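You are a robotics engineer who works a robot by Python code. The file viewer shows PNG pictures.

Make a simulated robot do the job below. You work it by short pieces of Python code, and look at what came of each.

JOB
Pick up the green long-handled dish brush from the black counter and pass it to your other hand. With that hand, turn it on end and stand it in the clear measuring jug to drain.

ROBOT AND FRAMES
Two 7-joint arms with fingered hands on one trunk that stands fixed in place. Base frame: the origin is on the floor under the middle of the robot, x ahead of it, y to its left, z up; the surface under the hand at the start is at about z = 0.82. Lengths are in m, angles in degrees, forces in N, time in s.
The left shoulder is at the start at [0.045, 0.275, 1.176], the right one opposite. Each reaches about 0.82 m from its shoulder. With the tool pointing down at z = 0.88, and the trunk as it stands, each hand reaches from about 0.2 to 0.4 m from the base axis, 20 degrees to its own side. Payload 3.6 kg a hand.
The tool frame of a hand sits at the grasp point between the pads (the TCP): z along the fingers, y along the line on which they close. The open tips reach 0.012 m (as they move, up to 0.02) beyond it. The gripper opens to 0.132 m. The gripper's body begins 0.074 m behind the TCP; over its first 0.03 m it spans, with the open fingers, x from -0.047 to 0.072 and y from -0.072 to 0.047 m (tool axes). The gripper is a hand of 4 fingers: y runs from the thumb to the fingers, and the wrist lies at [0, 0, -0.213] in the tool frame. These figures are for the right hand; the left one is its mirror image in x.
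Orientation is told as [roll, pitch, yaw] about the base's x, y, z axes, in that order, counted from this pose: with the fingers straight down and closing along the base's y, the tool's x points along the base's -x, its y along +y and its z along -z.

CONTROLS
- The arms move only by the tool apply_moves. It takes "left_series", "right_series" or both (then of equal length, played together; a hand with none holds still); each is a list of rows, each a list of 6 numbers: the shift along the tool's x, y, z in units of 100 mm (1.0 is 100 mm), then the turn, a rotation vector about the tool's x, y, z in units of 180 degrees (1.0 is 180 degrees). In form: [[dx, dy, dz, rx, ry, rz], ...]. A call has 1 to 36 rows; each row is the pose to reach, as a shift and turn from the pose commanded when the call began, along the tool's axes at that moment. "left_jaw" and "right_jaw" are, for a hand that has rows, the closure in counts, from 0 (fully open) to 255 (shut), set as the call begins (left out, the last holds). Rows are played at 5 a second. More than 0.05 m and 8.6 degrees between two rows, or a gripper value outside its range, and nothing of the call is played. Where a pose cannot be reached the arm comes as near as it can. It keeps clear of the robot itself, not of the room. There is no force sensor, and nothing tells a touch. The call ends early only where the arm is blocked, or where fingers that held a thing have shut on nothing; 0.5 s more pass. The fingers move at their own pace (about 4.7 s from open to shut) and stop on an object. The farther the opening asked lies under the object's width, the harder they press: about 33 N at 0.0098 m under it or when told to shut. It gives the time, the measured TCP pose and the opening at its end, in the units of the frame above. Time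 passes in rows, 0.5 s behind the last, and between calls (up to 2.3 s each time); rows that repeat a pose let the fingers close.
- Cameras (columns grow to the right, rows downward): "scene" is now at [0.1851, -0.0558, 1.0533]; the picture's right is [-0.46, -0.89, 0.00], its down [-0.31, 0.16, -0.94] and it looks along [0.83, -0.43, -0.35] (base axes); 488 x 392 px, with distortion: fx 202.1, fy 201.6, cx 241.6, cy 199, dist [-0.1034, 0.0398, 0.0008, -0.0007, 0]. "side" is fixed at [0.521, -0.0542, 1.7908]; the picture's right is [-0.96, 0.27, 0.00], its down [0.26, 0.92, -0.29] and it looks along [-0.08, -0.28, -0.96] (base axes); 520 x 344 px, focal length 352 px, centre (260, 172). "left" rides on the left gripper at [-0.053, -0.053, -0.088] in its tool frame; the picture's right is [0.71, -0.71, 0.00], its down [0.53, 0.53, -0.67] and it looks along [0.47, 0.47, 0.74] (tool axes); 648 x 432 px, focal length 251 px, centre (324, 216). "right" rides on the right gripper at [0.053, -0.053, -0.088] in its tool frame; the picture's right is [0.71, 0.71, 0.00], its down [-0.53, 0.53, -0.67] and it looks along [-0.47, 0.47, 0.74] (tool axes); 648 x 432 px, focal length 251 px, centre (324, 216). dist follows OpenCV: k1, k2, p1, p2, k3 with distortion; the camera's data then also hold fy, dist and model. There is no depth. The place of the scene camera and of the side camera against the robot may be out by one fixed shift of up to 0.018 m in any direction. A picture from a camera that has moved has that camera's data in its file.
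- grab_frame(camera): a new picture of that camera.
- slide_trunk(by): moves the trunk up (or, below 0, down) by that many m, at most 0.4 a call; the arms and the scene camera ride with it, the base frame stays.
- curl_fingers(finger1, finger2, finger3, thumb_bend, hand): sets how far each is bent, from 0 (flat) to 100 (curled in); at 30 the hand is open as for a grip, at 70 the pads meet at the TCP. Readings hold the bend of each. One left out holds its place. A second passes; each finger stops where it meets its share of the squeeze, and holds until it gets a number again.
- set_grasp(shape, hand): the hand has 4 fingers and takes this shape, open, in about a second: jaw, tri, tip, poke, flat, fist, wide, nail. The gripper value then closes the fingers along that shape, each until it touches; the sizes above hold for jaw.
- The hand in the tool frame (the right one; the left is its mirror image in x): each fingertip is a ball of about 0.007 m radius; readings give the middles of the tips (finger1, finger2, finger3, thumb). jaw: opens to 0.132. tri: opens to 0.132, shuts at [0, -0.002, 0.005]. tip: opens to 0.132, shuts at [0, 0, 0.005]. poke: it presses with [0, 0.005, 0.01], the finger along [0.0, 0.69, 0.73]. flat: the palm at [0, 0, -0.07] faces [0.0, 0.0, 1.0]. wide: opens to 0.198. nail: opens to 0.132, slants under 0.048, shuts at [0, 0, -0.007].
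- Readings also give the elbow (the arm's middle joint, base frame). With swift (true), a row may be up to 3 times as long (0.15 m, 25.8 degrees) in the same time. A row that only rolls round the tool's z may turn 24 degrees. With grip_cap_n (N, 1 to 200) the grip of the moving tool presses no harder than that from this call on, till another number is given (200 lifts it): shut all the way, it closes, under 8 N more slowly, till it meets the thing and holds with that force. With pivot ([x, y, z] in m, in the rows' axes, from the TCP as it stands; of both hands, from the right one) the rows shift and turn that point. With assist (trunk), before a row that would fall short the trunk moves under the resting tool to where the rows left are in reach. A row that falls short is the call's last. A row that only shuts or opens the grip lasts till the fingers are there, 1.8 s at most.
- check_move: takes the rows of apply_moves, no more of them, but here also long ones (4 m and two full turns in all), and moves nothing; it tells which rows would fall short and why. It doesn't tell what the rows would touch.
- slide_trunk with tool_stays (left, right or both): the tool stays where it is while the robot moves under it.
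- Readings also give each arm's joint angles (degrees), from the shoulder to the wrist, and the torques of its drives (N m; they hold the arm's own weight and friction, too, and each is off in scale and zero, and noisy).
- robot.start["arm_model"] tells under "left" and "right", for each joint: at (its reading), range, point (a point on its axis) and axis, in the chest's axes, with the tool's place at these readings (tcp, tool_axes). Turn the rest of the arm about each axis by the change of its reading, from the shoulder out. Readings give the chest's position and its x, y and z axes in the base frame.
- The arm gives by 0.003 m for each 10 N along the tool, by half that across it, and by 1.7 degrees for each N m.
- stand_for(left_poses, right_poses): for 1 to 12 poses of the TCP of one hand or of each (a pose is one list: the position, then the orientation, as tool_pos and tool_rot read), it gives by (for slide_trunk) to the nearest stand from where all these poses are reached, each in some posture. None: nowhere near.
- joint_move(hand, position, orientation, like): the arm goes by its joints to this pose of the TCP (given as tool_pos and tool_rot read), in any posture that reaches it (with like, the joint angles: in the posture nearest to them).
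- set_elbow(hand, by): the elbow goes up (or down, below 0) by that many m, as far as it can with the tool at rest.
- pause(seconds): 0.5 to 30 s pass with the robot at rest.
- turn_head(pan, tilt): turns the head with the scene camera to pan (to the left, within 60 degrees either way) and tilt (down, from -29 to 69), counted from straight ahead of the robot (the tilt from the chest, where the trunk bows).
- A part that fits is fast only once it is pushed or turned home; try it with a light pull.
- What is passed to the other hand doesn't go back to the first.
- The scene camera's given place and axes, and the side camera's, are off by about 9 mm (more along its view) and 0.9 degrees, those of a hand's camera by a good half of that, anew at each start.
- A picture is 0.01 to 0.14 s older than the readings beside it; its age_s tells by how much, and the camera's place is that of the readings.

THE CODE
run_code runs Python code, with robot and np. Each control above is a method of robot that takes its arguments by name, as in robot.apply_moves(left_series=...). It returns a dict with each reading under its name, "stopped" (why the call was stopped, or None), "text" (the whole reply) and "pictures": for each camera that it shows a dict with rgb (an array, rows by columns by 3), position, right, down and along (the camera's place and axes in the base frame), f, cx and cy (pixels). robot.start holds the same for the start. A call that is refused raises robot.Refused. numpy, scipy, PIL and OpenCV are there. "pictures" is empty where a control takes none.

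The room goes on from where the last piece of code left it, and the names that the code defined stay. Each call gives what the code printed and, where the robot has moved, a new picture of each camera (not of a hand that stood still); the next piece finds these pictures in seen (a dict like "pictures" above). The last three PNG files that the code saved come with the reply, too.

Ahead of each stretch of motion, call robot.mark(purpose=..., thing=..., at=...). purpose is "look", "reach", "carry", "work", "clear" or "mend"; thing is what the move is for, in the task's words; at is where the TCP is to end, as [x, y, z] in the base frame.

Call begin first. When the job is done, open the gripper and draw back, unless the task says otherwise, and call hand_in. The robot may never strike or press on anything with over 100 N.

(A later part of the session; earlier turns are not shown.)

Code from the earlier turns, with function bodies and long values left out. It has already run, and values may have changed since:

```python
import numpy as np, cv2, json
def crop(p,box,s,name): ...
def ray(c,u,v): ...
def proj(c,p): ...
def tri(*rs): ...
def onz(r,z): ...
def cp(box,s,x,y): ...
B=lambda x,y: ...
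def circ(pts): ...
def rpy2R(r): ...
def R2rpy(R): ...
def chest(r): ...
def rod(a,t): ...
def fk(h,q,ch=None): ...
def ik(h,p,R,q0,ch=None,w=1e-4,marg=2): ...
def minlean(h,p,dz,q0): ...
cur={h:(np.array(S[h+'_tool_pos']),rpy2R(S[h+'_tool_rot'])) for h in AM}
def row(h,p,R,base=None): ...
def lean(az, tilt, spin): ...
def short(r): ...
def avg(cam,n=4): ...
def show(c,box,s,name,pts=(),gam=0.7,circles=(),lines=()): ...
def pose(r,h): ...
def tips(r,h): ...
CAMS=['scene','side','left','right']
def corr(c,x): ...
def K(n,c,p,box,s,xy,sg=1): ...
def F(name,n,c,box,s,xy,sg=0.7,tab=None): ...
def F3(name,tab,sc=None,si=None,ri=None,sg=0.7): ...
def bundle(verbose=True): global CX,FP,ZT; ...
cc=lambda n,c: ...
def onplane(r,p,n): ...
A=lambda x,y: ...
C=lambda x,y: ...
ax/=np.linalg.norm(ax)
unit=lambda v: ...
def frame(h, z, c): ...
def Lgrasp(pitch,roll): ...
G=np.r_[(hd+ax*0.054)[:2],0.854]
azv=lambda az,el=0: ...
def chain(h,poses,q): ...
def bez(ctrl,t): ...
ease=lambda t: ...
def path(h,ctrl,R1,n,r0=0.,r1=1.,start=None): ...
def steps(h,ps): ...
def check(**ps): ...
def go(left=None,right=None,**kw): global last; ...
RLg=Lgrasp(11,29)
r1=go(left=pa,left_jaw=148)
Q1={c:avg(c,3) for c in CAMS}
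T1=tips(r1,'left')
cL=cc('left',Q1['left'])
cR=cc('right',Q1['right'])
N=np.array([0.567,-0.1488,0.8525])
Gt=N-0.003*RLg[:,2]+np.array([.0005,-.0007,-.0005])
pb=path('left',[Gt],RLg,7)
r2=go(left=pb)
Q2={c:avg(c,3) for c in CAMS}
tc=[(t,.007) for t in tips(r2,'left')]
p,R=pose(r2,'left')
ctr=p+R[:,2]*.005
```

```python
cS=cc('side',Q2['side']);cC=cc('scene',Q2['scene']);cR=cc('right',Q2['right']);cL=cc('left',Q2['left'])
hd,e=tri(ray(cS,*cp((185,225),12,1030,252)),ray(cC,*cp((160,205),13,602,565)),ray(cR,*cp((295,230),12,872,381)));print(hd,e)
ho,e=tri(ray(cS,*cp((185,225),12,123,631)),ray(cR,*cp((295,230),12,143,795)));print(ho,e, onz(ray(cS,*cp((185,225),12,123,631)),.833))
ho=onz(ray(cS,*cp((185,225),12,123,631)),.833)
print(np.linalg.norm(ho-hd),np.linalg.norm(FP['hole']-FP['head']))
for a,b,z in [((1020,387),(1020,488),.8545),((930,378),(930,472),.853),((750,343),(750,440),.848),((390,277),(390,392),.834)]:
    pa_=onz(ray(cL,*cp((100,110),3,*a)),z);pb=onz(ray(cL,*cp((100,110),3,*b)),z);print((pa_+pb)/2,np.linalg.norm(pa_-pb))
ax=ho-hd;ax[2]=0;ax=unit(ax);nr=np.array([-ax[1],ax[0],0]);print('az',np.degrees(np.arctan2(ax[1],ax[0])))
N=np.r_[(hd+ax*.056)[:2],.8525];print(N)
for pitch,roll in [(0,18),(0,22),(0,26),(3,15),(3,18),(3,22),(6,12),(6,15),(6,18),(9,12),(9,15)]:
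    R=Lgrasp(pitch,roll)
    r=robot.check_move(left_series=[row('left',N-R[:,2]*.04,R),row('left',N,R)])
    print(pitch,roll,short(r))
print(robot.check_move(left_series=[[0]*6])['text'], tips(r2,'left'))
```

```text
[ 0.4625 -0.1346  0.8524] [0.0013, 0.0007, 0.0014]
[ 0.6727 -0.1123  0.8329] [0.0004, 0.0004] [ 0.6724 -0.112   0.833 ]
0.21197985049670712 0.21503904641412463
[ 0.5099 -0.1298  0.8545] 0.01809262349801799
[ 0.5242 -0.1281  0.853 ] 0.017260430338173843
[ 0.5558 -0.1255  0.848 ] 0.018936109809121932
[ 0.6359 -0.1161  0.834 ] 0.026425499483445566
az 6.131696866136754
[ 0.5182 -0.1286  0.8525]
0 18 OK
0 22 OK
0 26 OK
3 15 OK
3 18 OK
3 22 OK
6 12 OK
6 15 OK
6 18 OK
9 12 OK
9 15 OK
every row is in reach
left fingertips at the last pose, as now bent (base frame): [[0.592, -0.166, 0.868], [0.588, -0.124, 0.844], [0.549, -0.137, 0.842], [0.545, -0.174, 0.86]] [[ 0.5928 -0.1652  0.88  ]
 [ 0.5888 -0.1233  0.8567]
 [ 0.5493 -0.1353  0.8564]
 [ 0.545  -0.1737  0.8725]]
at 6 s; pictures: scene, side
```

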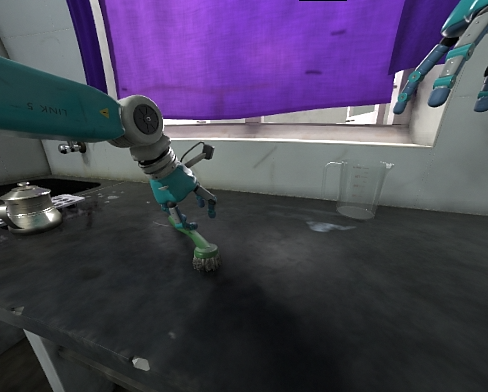

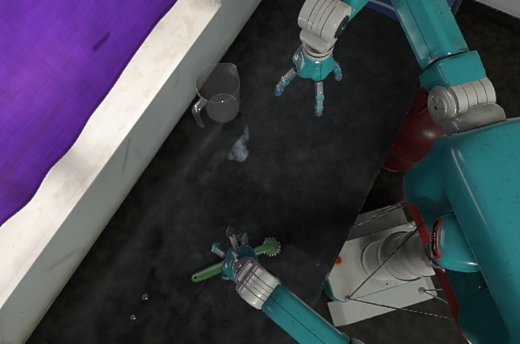

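```python
N=np.r_[(hd+ax*.059)[:2],.852]
RLg=Lgrasp(0,17)
print(short(robot.check_move(left_series=[row('left',N-RLg[:,2]*.04,RLg),row('left',N+[.004,-.004,-.002],RLg)])))
pre=N-RLg[:,2]*.038
p0=cur['left'][0]
pc=path('left',[p0+[0,0,.055],pre+[0.01,0,.03],pre],RLg,11,.3,1)
for p,R in pc: print(p,(p+np.array([[0,.034,.005],[.034,0,.005]])@R.T)[:,2])
print(steps('left',pc),check(left=pc))
robot.mark(purpose='mend',thing='green long-handled dish brush',at=[float(x) for x in pre])
r3=go(left=pc)
Q3={c:avg(c,3) for c in CAMS}
tc=[(t,.007) for t in tips(r3,'left')]
show(cc('left',Q3['left']),(80,90,540,290),3,'a.png',pts=[N,hd,ho],circles=tc)
show(cc('scene',Q3['scene']),(145,185,240,280),10,'b.png',pts=[N,hd,ho],circles=tc)
show(cc('right',Q3['right']),(295,235,395,320),11,'c.png',pts=[N,hd,ho],circles=tc)
```

```text
body 0.006 trunk -0.05
[ 0.5668 -0.1481  0.8566] [0.8446 0.8366]
[ 0.5666 -0.1479  0.8623] [0.8504 0.8424]
[ 0.5655 -0.147   0.8713] [0.8594 0.8514]
[ 0.5628 -0.1448  0.8825] [0.8705 0.8627]
[ 0.5573 -0.1405  0.8938] [0.8819 0.8747]
[ 0.5488 -0.1339  0.9024] [0.8905 0.8846]
[ 0.5383 -0.1264  0.9053] [0.8934 0.889 ]
[ 0.5289 -0.1206  0.9018] [0.8899 0.8872]
[ 0.5232 -0.1179  0.8953] [0.8835 0.8822]
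[ 0.5206 -0.1173  0.8902] [0.8784 0.878 ]
[ 0.52   -0.1172  0.8883] [0.8765 0.8765]
(np.float64(0.01382170397939212), np.float64(3.1953878954668804)) every row is in reach
left fingertips at the last pose, as now bent (base frame): [[0.545, -0.138, 0.892], [0.54, -0.092, 0.878], [0.5, -0.103, 0.881], [0.497, -0.143, 0.892]]
left off by [-0.0011  0.0013  0.0032] [-0.2141  0.205  -0.2734]
clock: 9.0
left_tool_pos: [0.5189, -0.1159, 0.8915]
left_tool_rot: [-12.5, -11.9, -37.8]
left_grip_width: 0.0564
left_shape: jaw
left_bend: [53.0, 53.0, 53.0, 53.0]
left_fingertips: [[-0.0341, 0.0008, 0.0055], [0.0004, 0.0343, 0.0059], [0.0339, 0.0002, 0.0053], [0.0002, -0.0343, 0.0054]]
left_joint angles: [87.5, 2.9, -73.3, 46.2, -88.8, 69.7, -71.3]
left_joint torques: [11.8, 5.32, 6.43, 1.12, -0.17, -0.41, 0.06]
left_elbow: [0.3423, 0.1779, 1.1258]
right_tool_pos: [0.2925, -0.4405, 1.0844]
right_tool_rot: [-0.1, 0.1, 0.1]
right_grip_width: 0.1319
right_shape: jaw
right_bend: [30.0, 30.0, 30.0, 30.0]
right_fingertips: [[0.0724, 0.0004, 0.0052], [0.0003, 0.0723, 0.0046], [-0.0723, 0.0, 0.0051], [0.0, -0.0729, 0.0053]]
right_joint angles: [2.4, 99.9, 23.6, 122.0, -68.1, 104.6, 127.5]
right_joint torques: [3.5, 10.04, 5.82, -1.85, -0.02, 0.11, -0.06]
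right_elbow: [0.057, -0.5869, 1.2135]
left joints allow a turn about the tool's z of: [100.0, -240.0]
trunk travel left (down, up): [-0.426, 0.249]
chest position: [0.0065, -0.0001, 1.1497]
chest axes: [[0.9996, 0.0, -0.0289], [0.0, 1.0, 0.0001], [0.0289, -0.0001, 0.9996]]
head pan, tilt: [-27.2, 20.4]
at 9 s; pictures: scene, left, side, a.png, b.png, c.png
```

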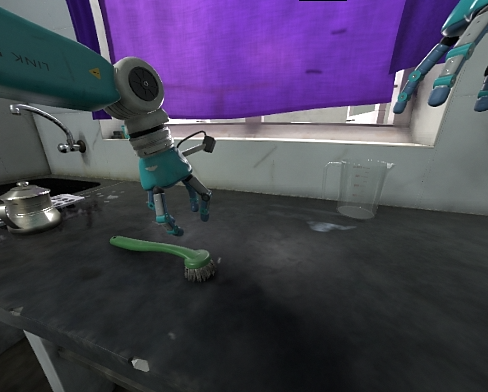

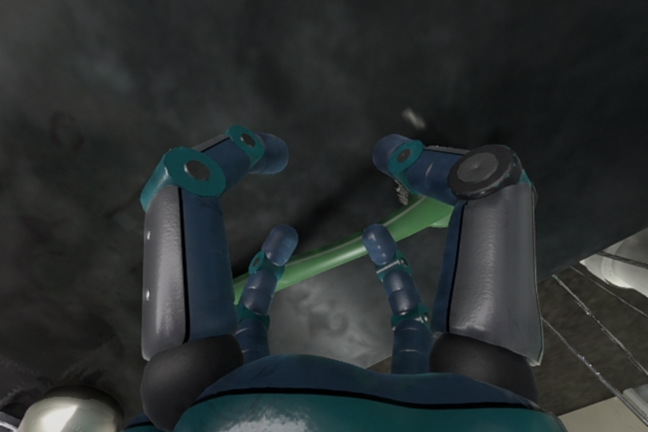

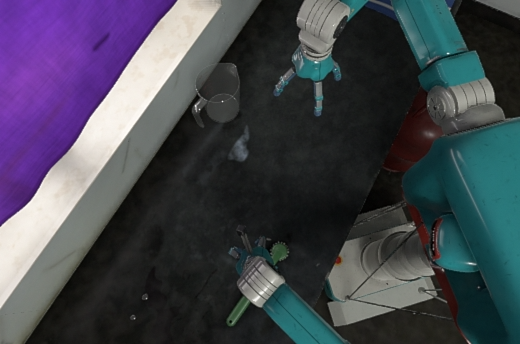

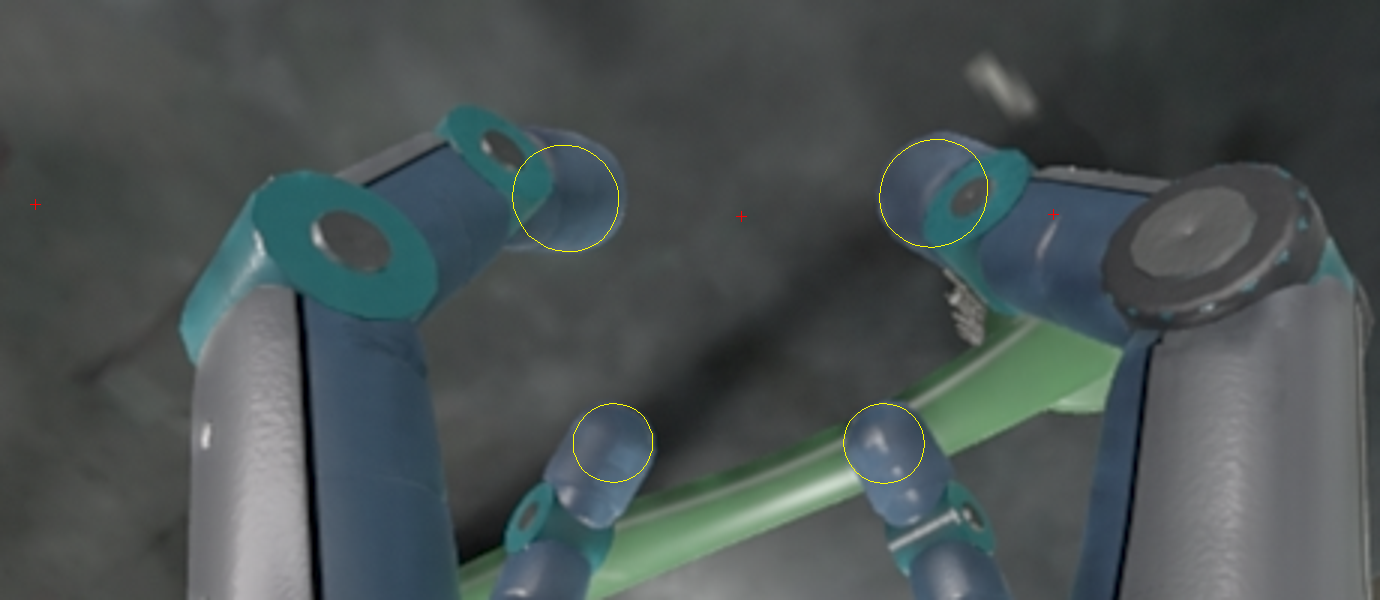

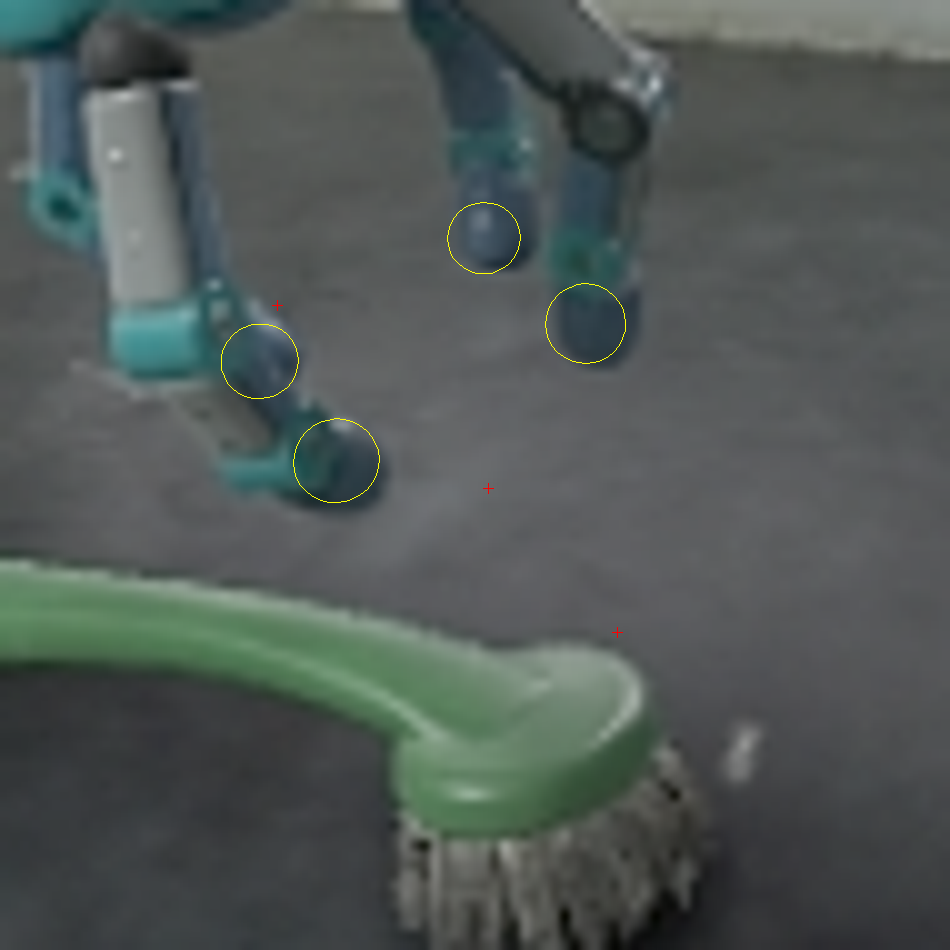

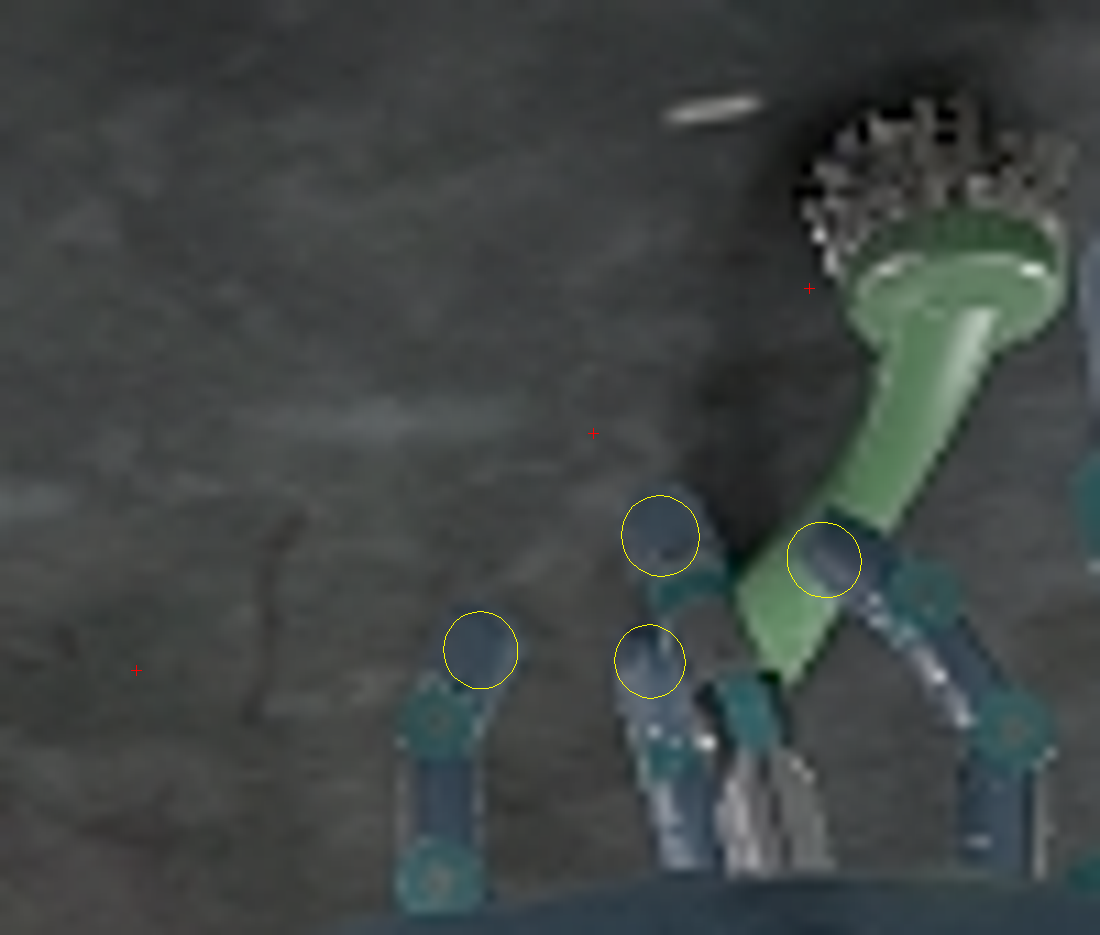

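```python
Q3b={c:avg(c,3) for c in CAMS}
for n,b in (('side',(215,232,300,335)),('scene',(100,225,230,290))):
    d=np.abs(Q3b[n]['rgb']-Q3[n]['rgb'])[b[1]:b[3],b[0]:b[2]];print(n,'change',d.mean(),d.max())
show(cc('side',Q3b['side']),(215,232,300,335),11,'a.png')
show(cc('scene',Q3b['scene']),(100,225,230,290),11,'b.png')
show(cc('left',Q3b['left']),(220,170,480,320),5,'c.png')
```

```text
side change 0.48636334792816804 2.666666666666668
scene change 0.5495332018408942 3.0
at 9 s; pictures: a.png, b.png, c.png
```

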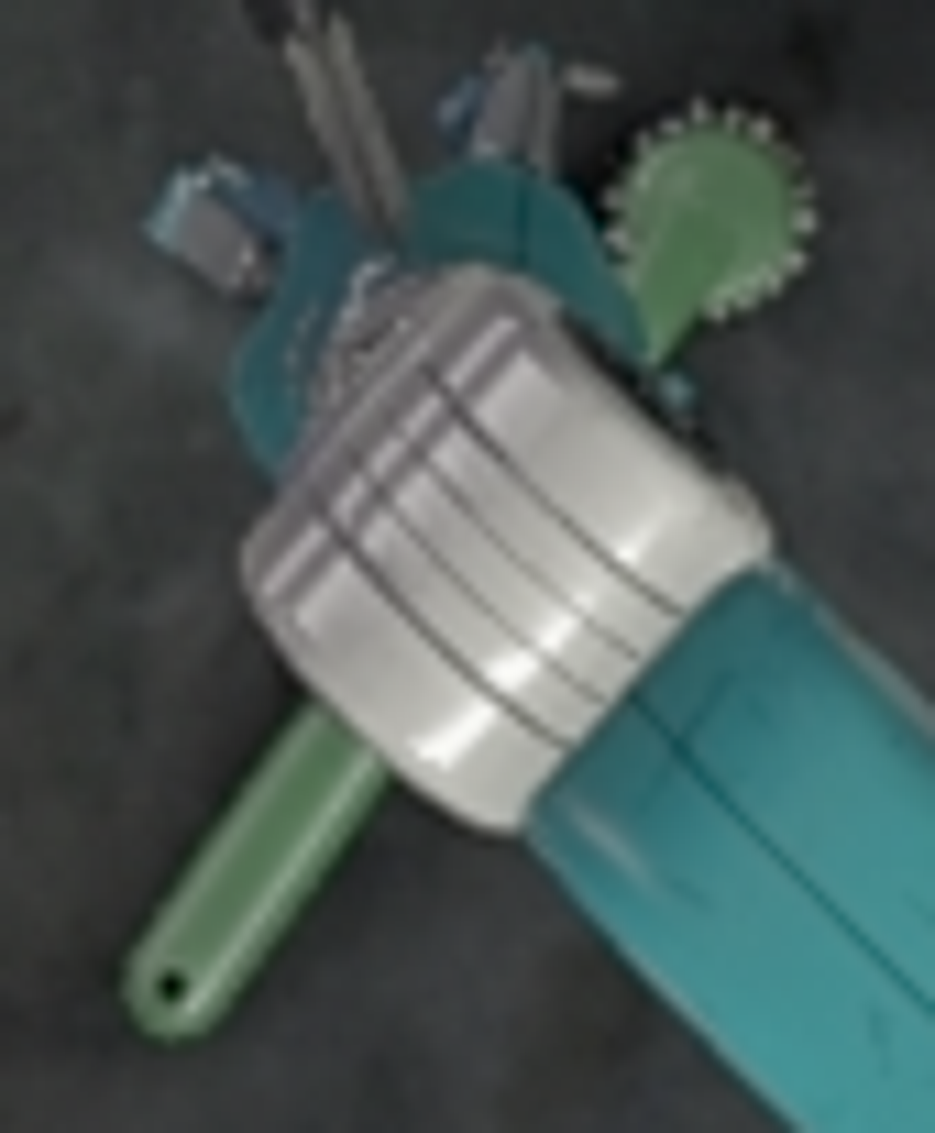

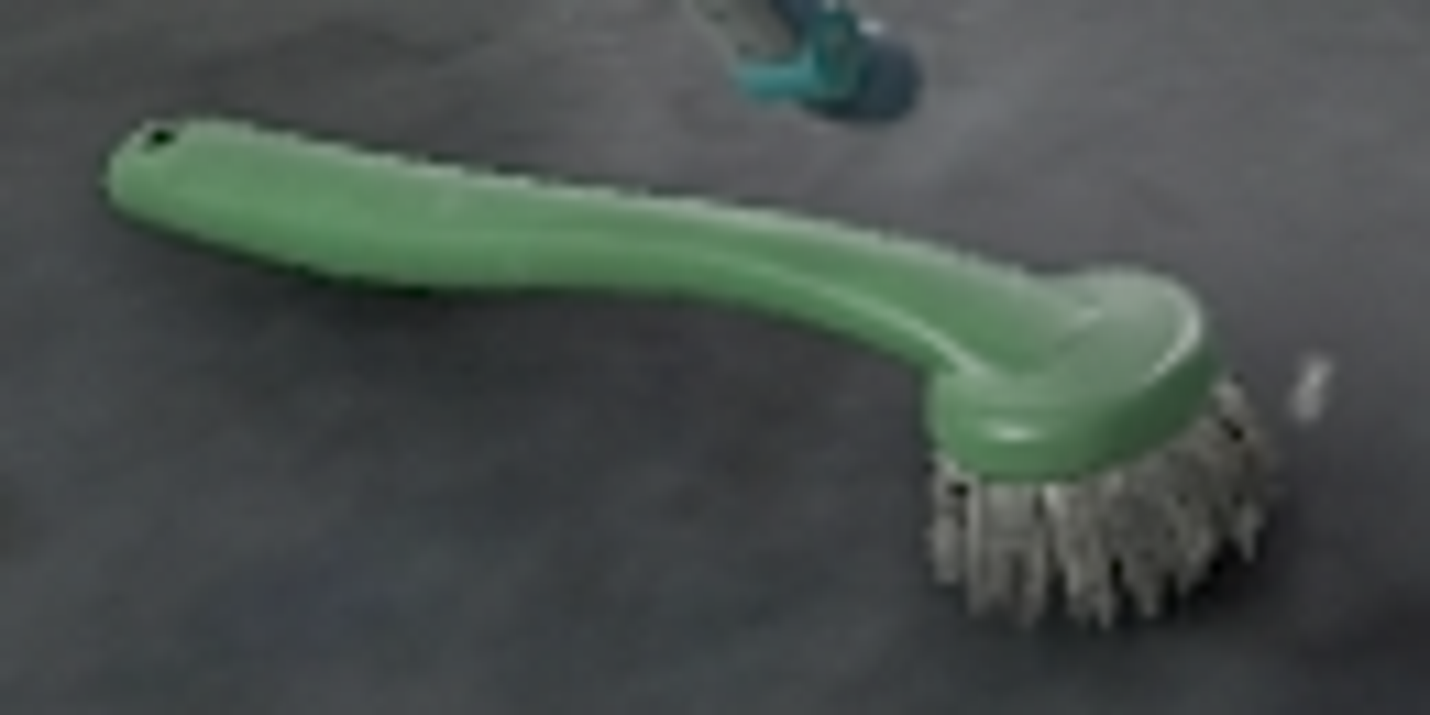

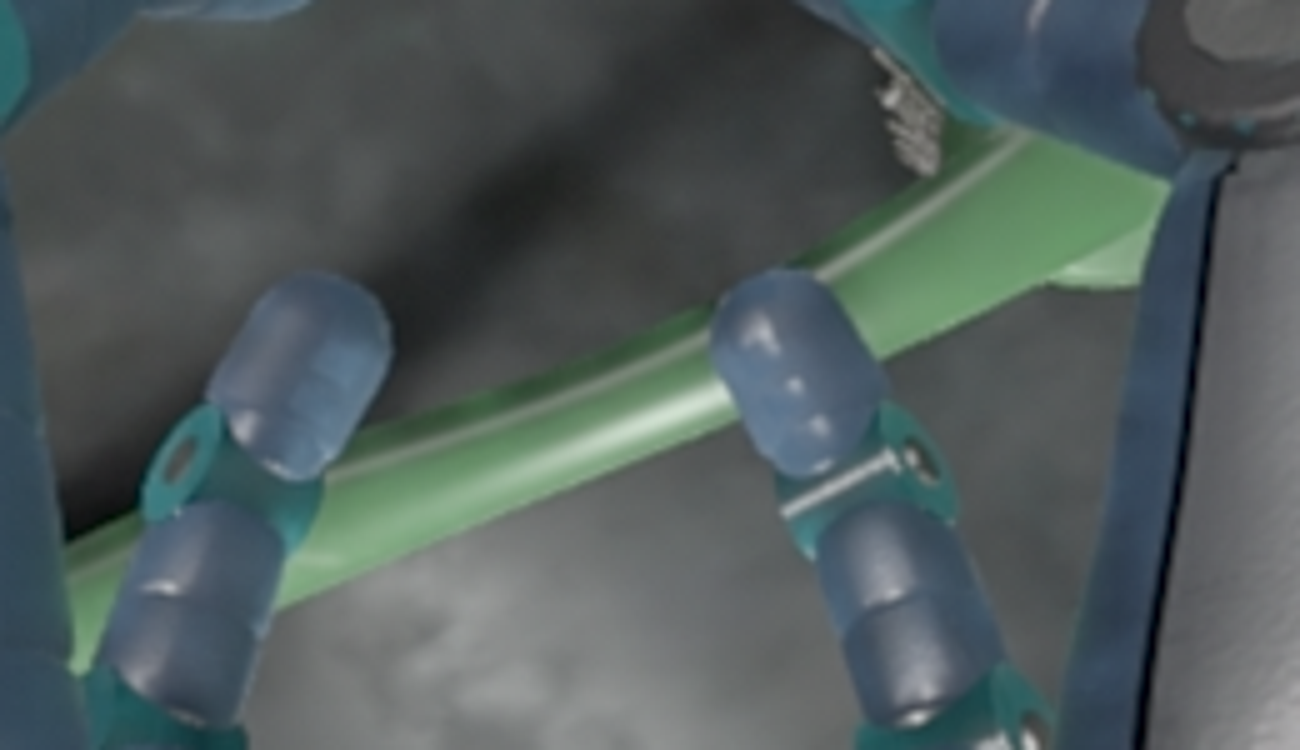

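```python
T3=tips(r3,'left')
for p,xy in ((T3[0],(494,232)),(T3[3],(597,325)),(T3[2],(345,472))): K('scene',Q3['scene'],p,(145,185),10,xy,.7)
for p,xy in ((T3[0],(483,650)),(T3[3],(657,526))): K('right',Q3['right'],p,(295,235),11,xy,.7)
F('mark','left',Q3['left'],(80,90),3,(1002,87),1);F('mark','side',Q3b['side'],(215,232),11,(590,78),.6)
F('hole3','side',Q3b['side'],(215,232),11,(171,985),.5);F('hole3','scene',Q3b['scene'],(100,225),11,(160,135),.6)
F('head3','side',Q3b['side'],(215,232),11,(709,205),.7);F('head3','scene',Q3b['scene'],(100,225),11,(1068,338),1);F('head3','right',Q3['right'],(295,235),11,(958,300),1)
bundle(False)
hd,ho=FP['head3'],FP['hole3'];print(hd,ho,np.linalg.norm(ho-hd))
ax=ho-hd;ax[2]=0;ax=unit(ax);nr=np.array([-ax[1],ax[0],0]);print('az',np.degrees(np.arctan2(ax[1],ax[0])))
cC=cc('scene',Q3b['scene']);cL=cc('left',Q3b['left'])
for cam,box,s,prs in ((cC,(100,225),11,[((950,247),(905,358)),((850,222),(820,325)),((740,203),(725,300)),((620,187),(612,289)),((500,169),(492,290)),((380,148),(362,283)),((270,126),(245,250))]),
                      (cL,(220,170),5,[((900,195),(975,315)),((670,325),(715,433)),((540,378),(580,487)),((400,420),(440,546))])):
    for a,b in prs:
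        m=(onplane(ray(cam,*cp(box,s,*a)),hd,nr)+onplane(ray(cam,*cp(box,s,*b)),hd,nr))/2
        d1=ray(cam,*cp(box,s,*a))[1];d2=ray(cam,*cp(box,s,*b))[1]
        print('s %.3f z %.4f thick %.4f'%((m-hd)@ax,m[2],np.linalg.norm(d1-d2)*np.linalg.norm(m-cam['position'])))
for s_,z,pitch in ((.06,.852,-5),(.075,.8495,-8),(.10,.843,-12),(.12,.839,-8)):
    print(s_,[(roll,short(robot.check_move(left_series=[row('left',np.r_[(hd+ax*s_)[:2],z],Lgrasp(pitch,roll))]))) for roll in (0,4,8,12,16)])
```

```text
rms 0.6709210421417497 max 2.433983685138988 table 0.8189239437626267 0.00095893650787334
[ 0.4446 -0.1142  0.8549] [0.6119 0.0175 0.8343] 0.21392631454854005
az 38.2042617662791
s 0.028 z 0.8528 thick 0.0171
s 0.045 z 0.8528 thick 0.0157
s 0.066 z 0.8508 thick 0.0149
s 0.092 z 0.8459 thick 0.0162
s 0.122 z 0.8391 thick 0.0201
s 0.155 z 0.8325 thick 0.0235
s 0.187 z 0.8295 thick 0.0225
s 0.029 z 0.8509 thick 0.0177
s 0.064 z 0.8502 thick 0.0155
s 0.085 z 0.8461 thick 0.0162
s 0.110 z 0.8392 thick 0.0196
0.06 [(0, 'OK'), (4, 'OK'), (8, 'OK'), (12, 'OK'), (16, 'OK')]
0.075 [(0, 'OK'), (4, 'OK'), (8, 'OK'), (12, 'OK'), (16, 'OK')]
0.1 [(0, 'body 0.005 trunk -0.05'), (4, 'OK'), (8, 'OK'), (12, 'OK'), (16, 'OK')]
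0.12 [(0, 'body 0.011 trunk -0.05'), (4, 'OK'), (8, 'OK'), (12, 'OK'), (16, 'OK')]
at 9 s; pictures: scene, side
```

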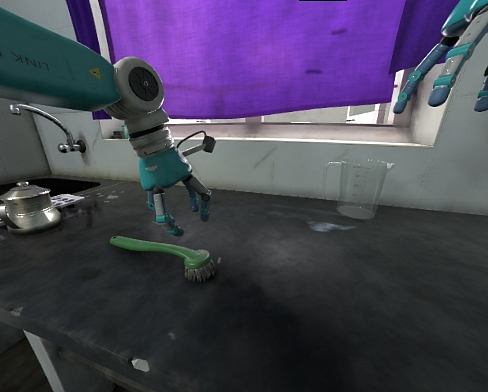

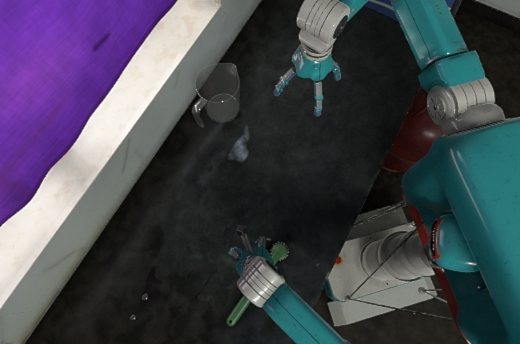

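```python
N=np.r_[(hd+ax*.114)[:2],.8402]
RLg=Lgrasp(-14,5)
print(N,short(robot.check_move(left_series=[row('left',N-RLg[:,2]*.04,RLg),row('left',N+[.002,-.002,0],RLg)])))
pre=N-RLg[:,2]*.036
p0=cur['left'][0]
pc=path('left',[p0+[0.005,.02,.014],pre-RLg[:,2]*.035,pre],RLg,11,0,.85)
tt=np.array([[-.036,0,.005],[0,.036,.005],[.036,0,.005],[0,-.036,.005]])
for p,R in pc: print(p,(p+tt@R.T)[:,2],(p+tt@R.T-hd)@nr)
print(steps('left',pc),check(left=pc))
```

```text
[ 0.5342 -0.0437  0.8402] OK
[ 0.5204 -0.1156  0.8894] [0.8918 0.8771 0.8775 0.8922] [-0.0832 -0.0415 -0.0151 -0.0568]
[ 0.5217 -0.1104  0.8921] [0.8935 0.8794 0.881  0.8951] [-0.0797 -0.0366 -0.012  -0.0551]
[ 0.524  -0.1018  0.8952] [0.8952 0.8821 0.8855 0.8986] [-0.0736 -0.0288 -0.0071 -0.052 ]
[ 0.527  -0.0904  0.8979] [0.8961 0.8844 0.8899 0.9016] [-0.0655 -0.0186 -0.0008 -0.0477]
[ 0.5304 -0.0772  0.8995] [0.8958 0.8859 0.8934 0.9034] [-0.0557 -0.0072  0.0062 -0.0423]
[ 0.534  -0.0633  0.8994] [0.8939 0.8858 0.8952 0.9033] [-0.0453  0.0044  0.0135 -0.0362]
[ 0.5372 -0.0501  0.8969] [0.8899 0.8834 0.8943 0.9007] [-0.0353  0.0151  0.0203 -0.03  ]
[ 0.5394 -0.0399  0.8911] [0.8829 0.8778 0.8896 0.8947] [-0.0273  0.0233  0.0259 -0.0248]
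[ 0.5399 -0.0356  0.8829] [0.8742 0.8697 0.882  0.8864] [-0.0235  0.0272  0.0284 -0.0224]
[ 0.5394 -0.0356  0.877 ] [0.8682 0.8638 0.8761 0.8805] [-0.0231  0.0276  0.0286 -0.0221]
[ 0.5391 -0.0359  0.875 ] [0.8662 0.8618 0.8741 0.8785] [-0.0233  0.0274  0.0285 -0.0222]
(np.float64(0.014353914517775021), np.float64(5.752254269617326)) every row is in reach
left fingertips at the last pose, as now bent (base frame): [[0.571, -0.041, 0.868], [0.541, -0.003, 0.864], [0.504, -0.031, 0.876], [0.533, -0.069, 0.88]]
at 9 s; pictures: scene, side
```

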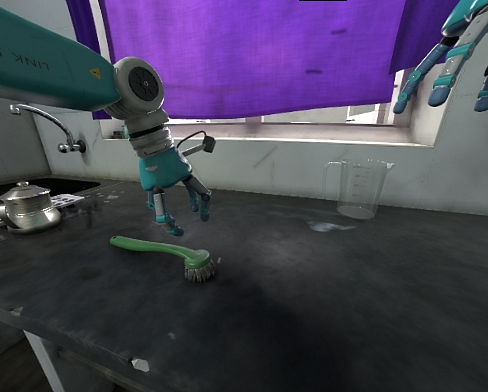

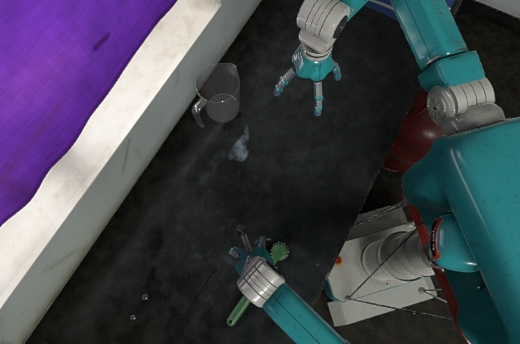

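```python
robot.mark(purpose='mend',thing='green long-handled dish brush',at=[float(x) for x in pre])
r4=go(left=pc,left_jaw=139)
Q4={c:avg(c,3) for c in ('left','scene','side')}
tc=[(t,.007) for t in tips(r4,'left')]
prof=[(0,.8545),(.028,.8525),(.045,.8528),(.066,.8508),(.092,.8455),(.114,.8402),(.135,.836),(.155,.8325),(.187,.8295),(.224,.828)]
cl=[np.r_[(hd+ax*s_)[:2],z] for s_,z in prof]
show(cc('left',Q4['left']),(40,90,620,290),2,'a.png',pts=[N,hd,ho],circles=tc,lines=[cl])
show(cc('scene',Q4['scene']),(90,185,230,290),9,'b.png',pts=[N,hd,ho],circles=tc,lines=[cl])
show(cc('left',Q4['left']),(240,115,420,275),6,'c.png',pts=[N],circles=tc,lines=[cl])
```

```text
left off by [-0.0019  0.0015  0.0008] [ 0.1891 -0.0735 -0.3717]
clock: 11.7
left_tool_pos: [0.5372, -0.0344, 0.8758]
left_tool_rot: [-13.3, 6.2, -8.5]
left_grip_width: 0.0605
left_shape: jaw
left_bend: [52.0, 52.0, 52.0, 52.0]
left_fingertips: [[-0.0363, -0.0001, 0.0048], [0.0002, 0.0365, 0.0061], [0.0371, 0.0004, 0.0054], [0.0002, -0.0371, 0.0057]]
left_joint angles: [86.0, 4.9, -72.4, 34.0, -82.0, 80.9, -54.8]
left_joint torques: [12.22, 5.37, 5.25, 0.64, -0.12, -0.36, 0.0]
left_elbow: [0.345, 0.1931, 1.1201]
right_tool_pos: [0.2926, -0.4404, 1.0844]
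right_tool_rot: [-0.1, 0.1, 0.1]
right_grip_width: 0.1319
right_shape: jaw
right_bend: [30.0, 30.0, 30.0, 30.0]
right_fingertips: [[0.0724, 0.0004, 0.0052], [0.0003, 0.0723, 0.0046], [-0.0723, 0.0, 0.0051], [0.0, -0.0729, 0.0053]]
right_joint angles: [2.4, 99.9, 23.5, 122.1, -68.1, 104.6, 127.5]
right_joint torques: [3.47, 10.62, 5.83, -1.85, 0.0, 0.07, 0.0]
right_elbow: [0.057, -0.5869, 1.2135]
left joints allow a turn about the tool's z of: [110.0, -220.0]
trunk travel left (down, up): [-0.426, 0.249]
chest position: [0.0065, 0.0, 1.1497]
chest axes: [[0.9996, 0.0, -0.0289], [0.0, 1.0, 0.0], [0.0289, 0.0, 0.9996]]
head pan, tilt: [-27.2, 20.4]
at 12 s; pictures: scene, left, side, a.png, b.png, c.png
```

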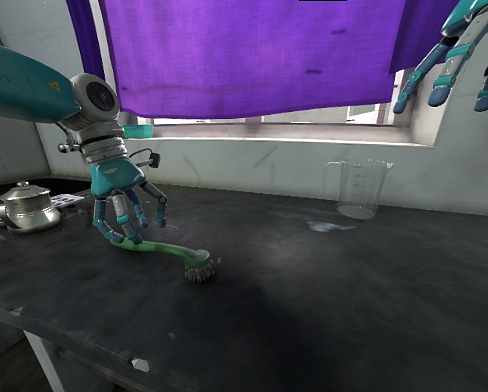

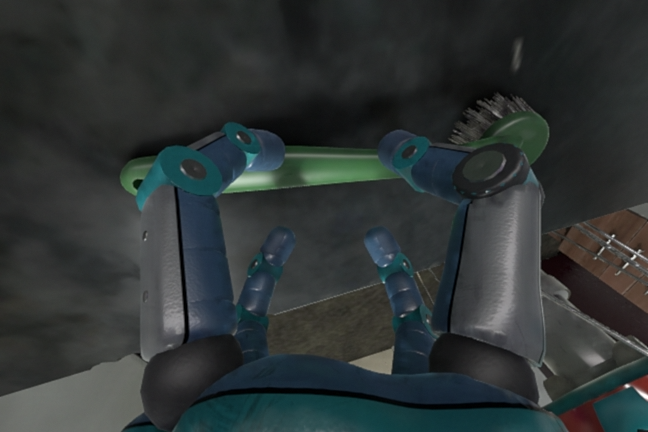

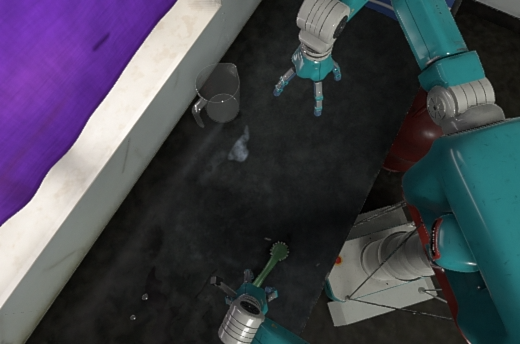

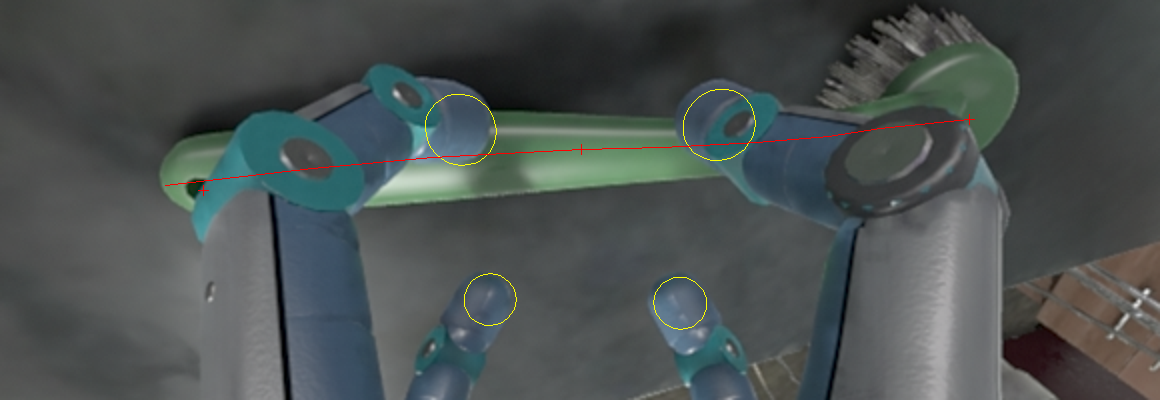

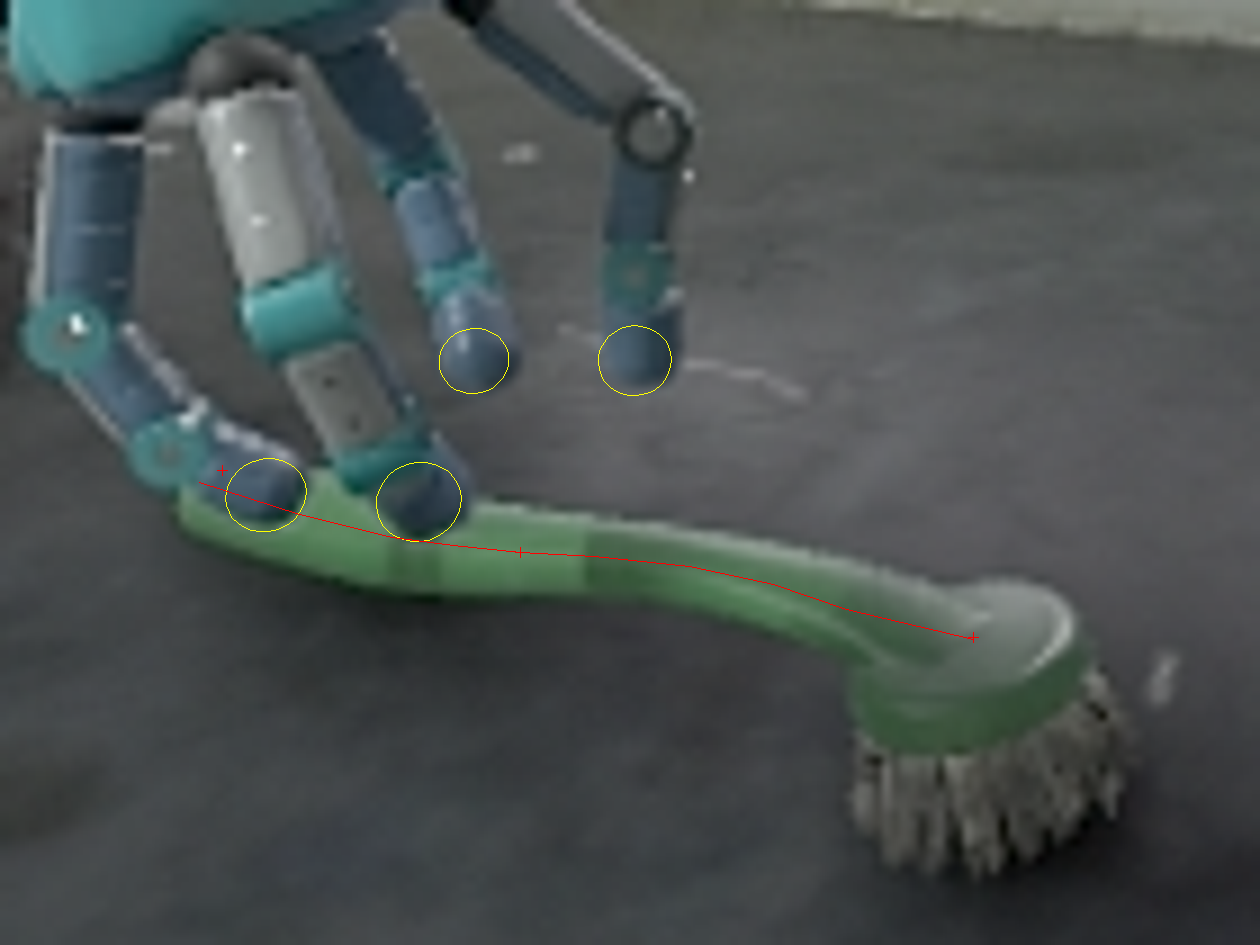

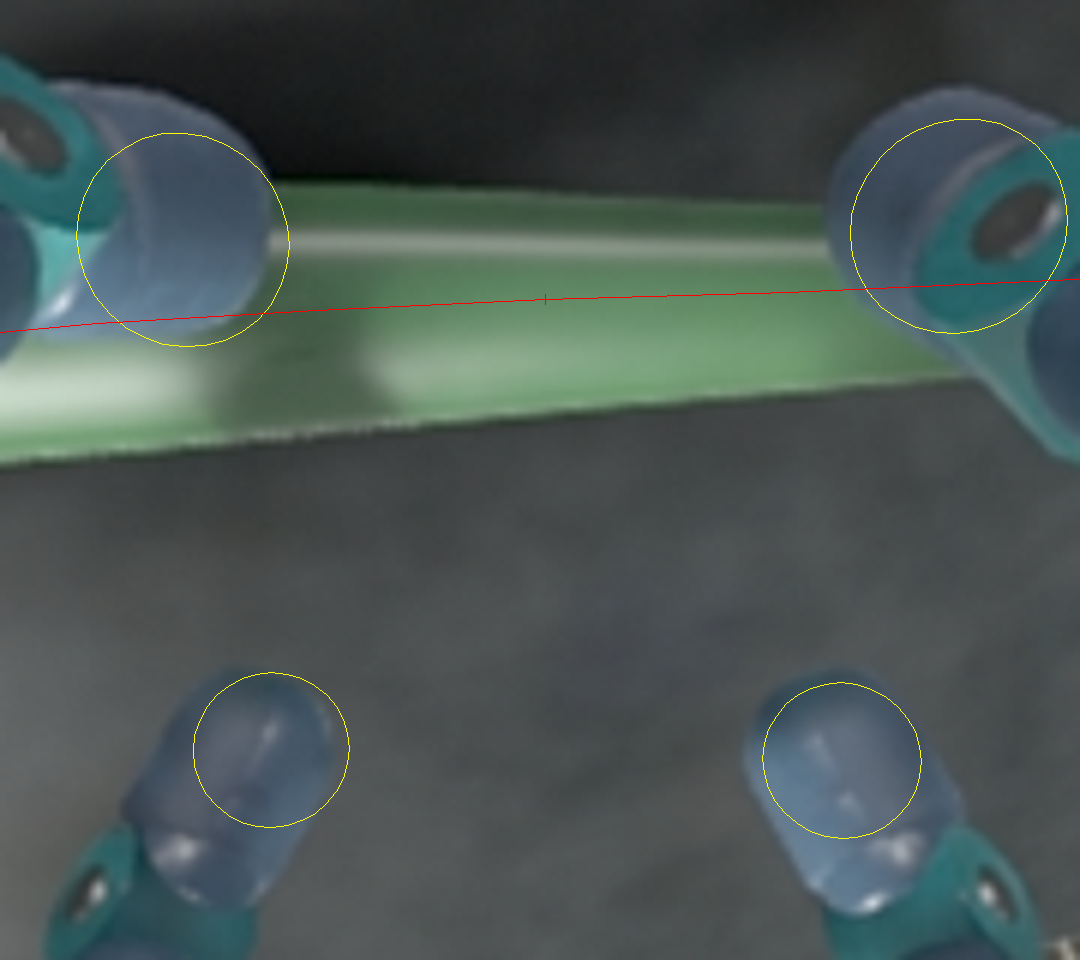

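```python
Gt=N-0.004*RLg[:,2]+np.array([.001,-.001,-.001])
robot.mark(purpose='reach',thing='green long-handled dish brush',at=[float(x) for x in Gt])
r5=go(left=path('left',[Gt],RLg,5))
Q5={c:avg(c,3) for c in ('left','scene','side')}
tc=[(t,.007) for t in tips(r5,'left')]
p,R=pose(r5,'left');print('handle in tool',R.T@(N-p),tips(r5,'left')[:,2],(tips(r5,'left')-hd)@nr)
show(cc('left',Q5['left']),(160,115,500,275),4,'a.png',pts=[N],circles=tc,lines=[cl])
show(cc('scene',Q5['scene']),(90,195,230,290),9,'b.png',pts=[N,hd,ho],circles=tc,lines=[cl])
```

```text
left off by [-0.0019  0.0009  0.0007] [ 0.1891 -0.0735 -0.3717]
clock: 12.9
left_tool_pos: [0.5338, -0.0429, 0.8438]
left_tool_rot: [-13.3, 6.2, -8.5]
left_grip_width: 0.0605
left_shape: jaw
left_bend: [52.0, 52.0, 52.0, 52.0]
left_fingertips: [[-0.0363, -0.0001, 0.0048], [0.0002, 0.0365, 0.0061], [0.0371, 0.0004, 0.0054], [0.0002, -0.0371, 0.0057]]
left_joint angles: [83.9, 1.1, -73.4, 28.7, -82.7, 78.3, -57.4]
left_joint torques: [12.24, 4.55, 4.99, 1.21, -0.07, -0.34, 0.05]
left_elbow: [0.3359, 0.1744, 1.1028]
right_tool_pos: [0.2925, -0.4406, 1.0843]
right_tool_rot: [-0.1, 0.1, 0.1]
right_grip_width: 0.1319
right_shape: jaw
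right_bend: [30.0, 30.0, 30.0, 30.0]
right_fingertips: [[0.0724, 0.0004, 0.0052], [0.0003, 0.0723, 0.0046], [-0.0723, 0.0, 0.0051], [0.0, -0.0729, 0.0053]]
right_joint angles: [2.4, 99.9, 23.5, 122.1, -68.1, 104.6, 127.5]
right_joint torques: [3.37, 10.34, 6.03, -1.38, 0.02, 0.05, -0.03]
right_elbow: [0.057, -0.5869, 1.2135]
left joints allow a turn about the tool's z of: [110.0, -230.0]
trunk travel left (down, up): [-0.426, 0.249]
chest position: [0.0065, -0.0002, 1.1497]
chest axes: [[0.9996, 0.0, -0.0289], [0.0, 1.0, 0.0002], [0.0289, -0.0002, 0.9996]]
head pan, tilt: [-27.2, 20.4]
handle in tool [-0.0009  0.0001  0.0036] [0.8353 0.8296 0.8425 0.8468] [-0.0259  0.0255  0.0275 -0.0249]
at 13 s; pictures: scene, left, side, a.png, b.png
```

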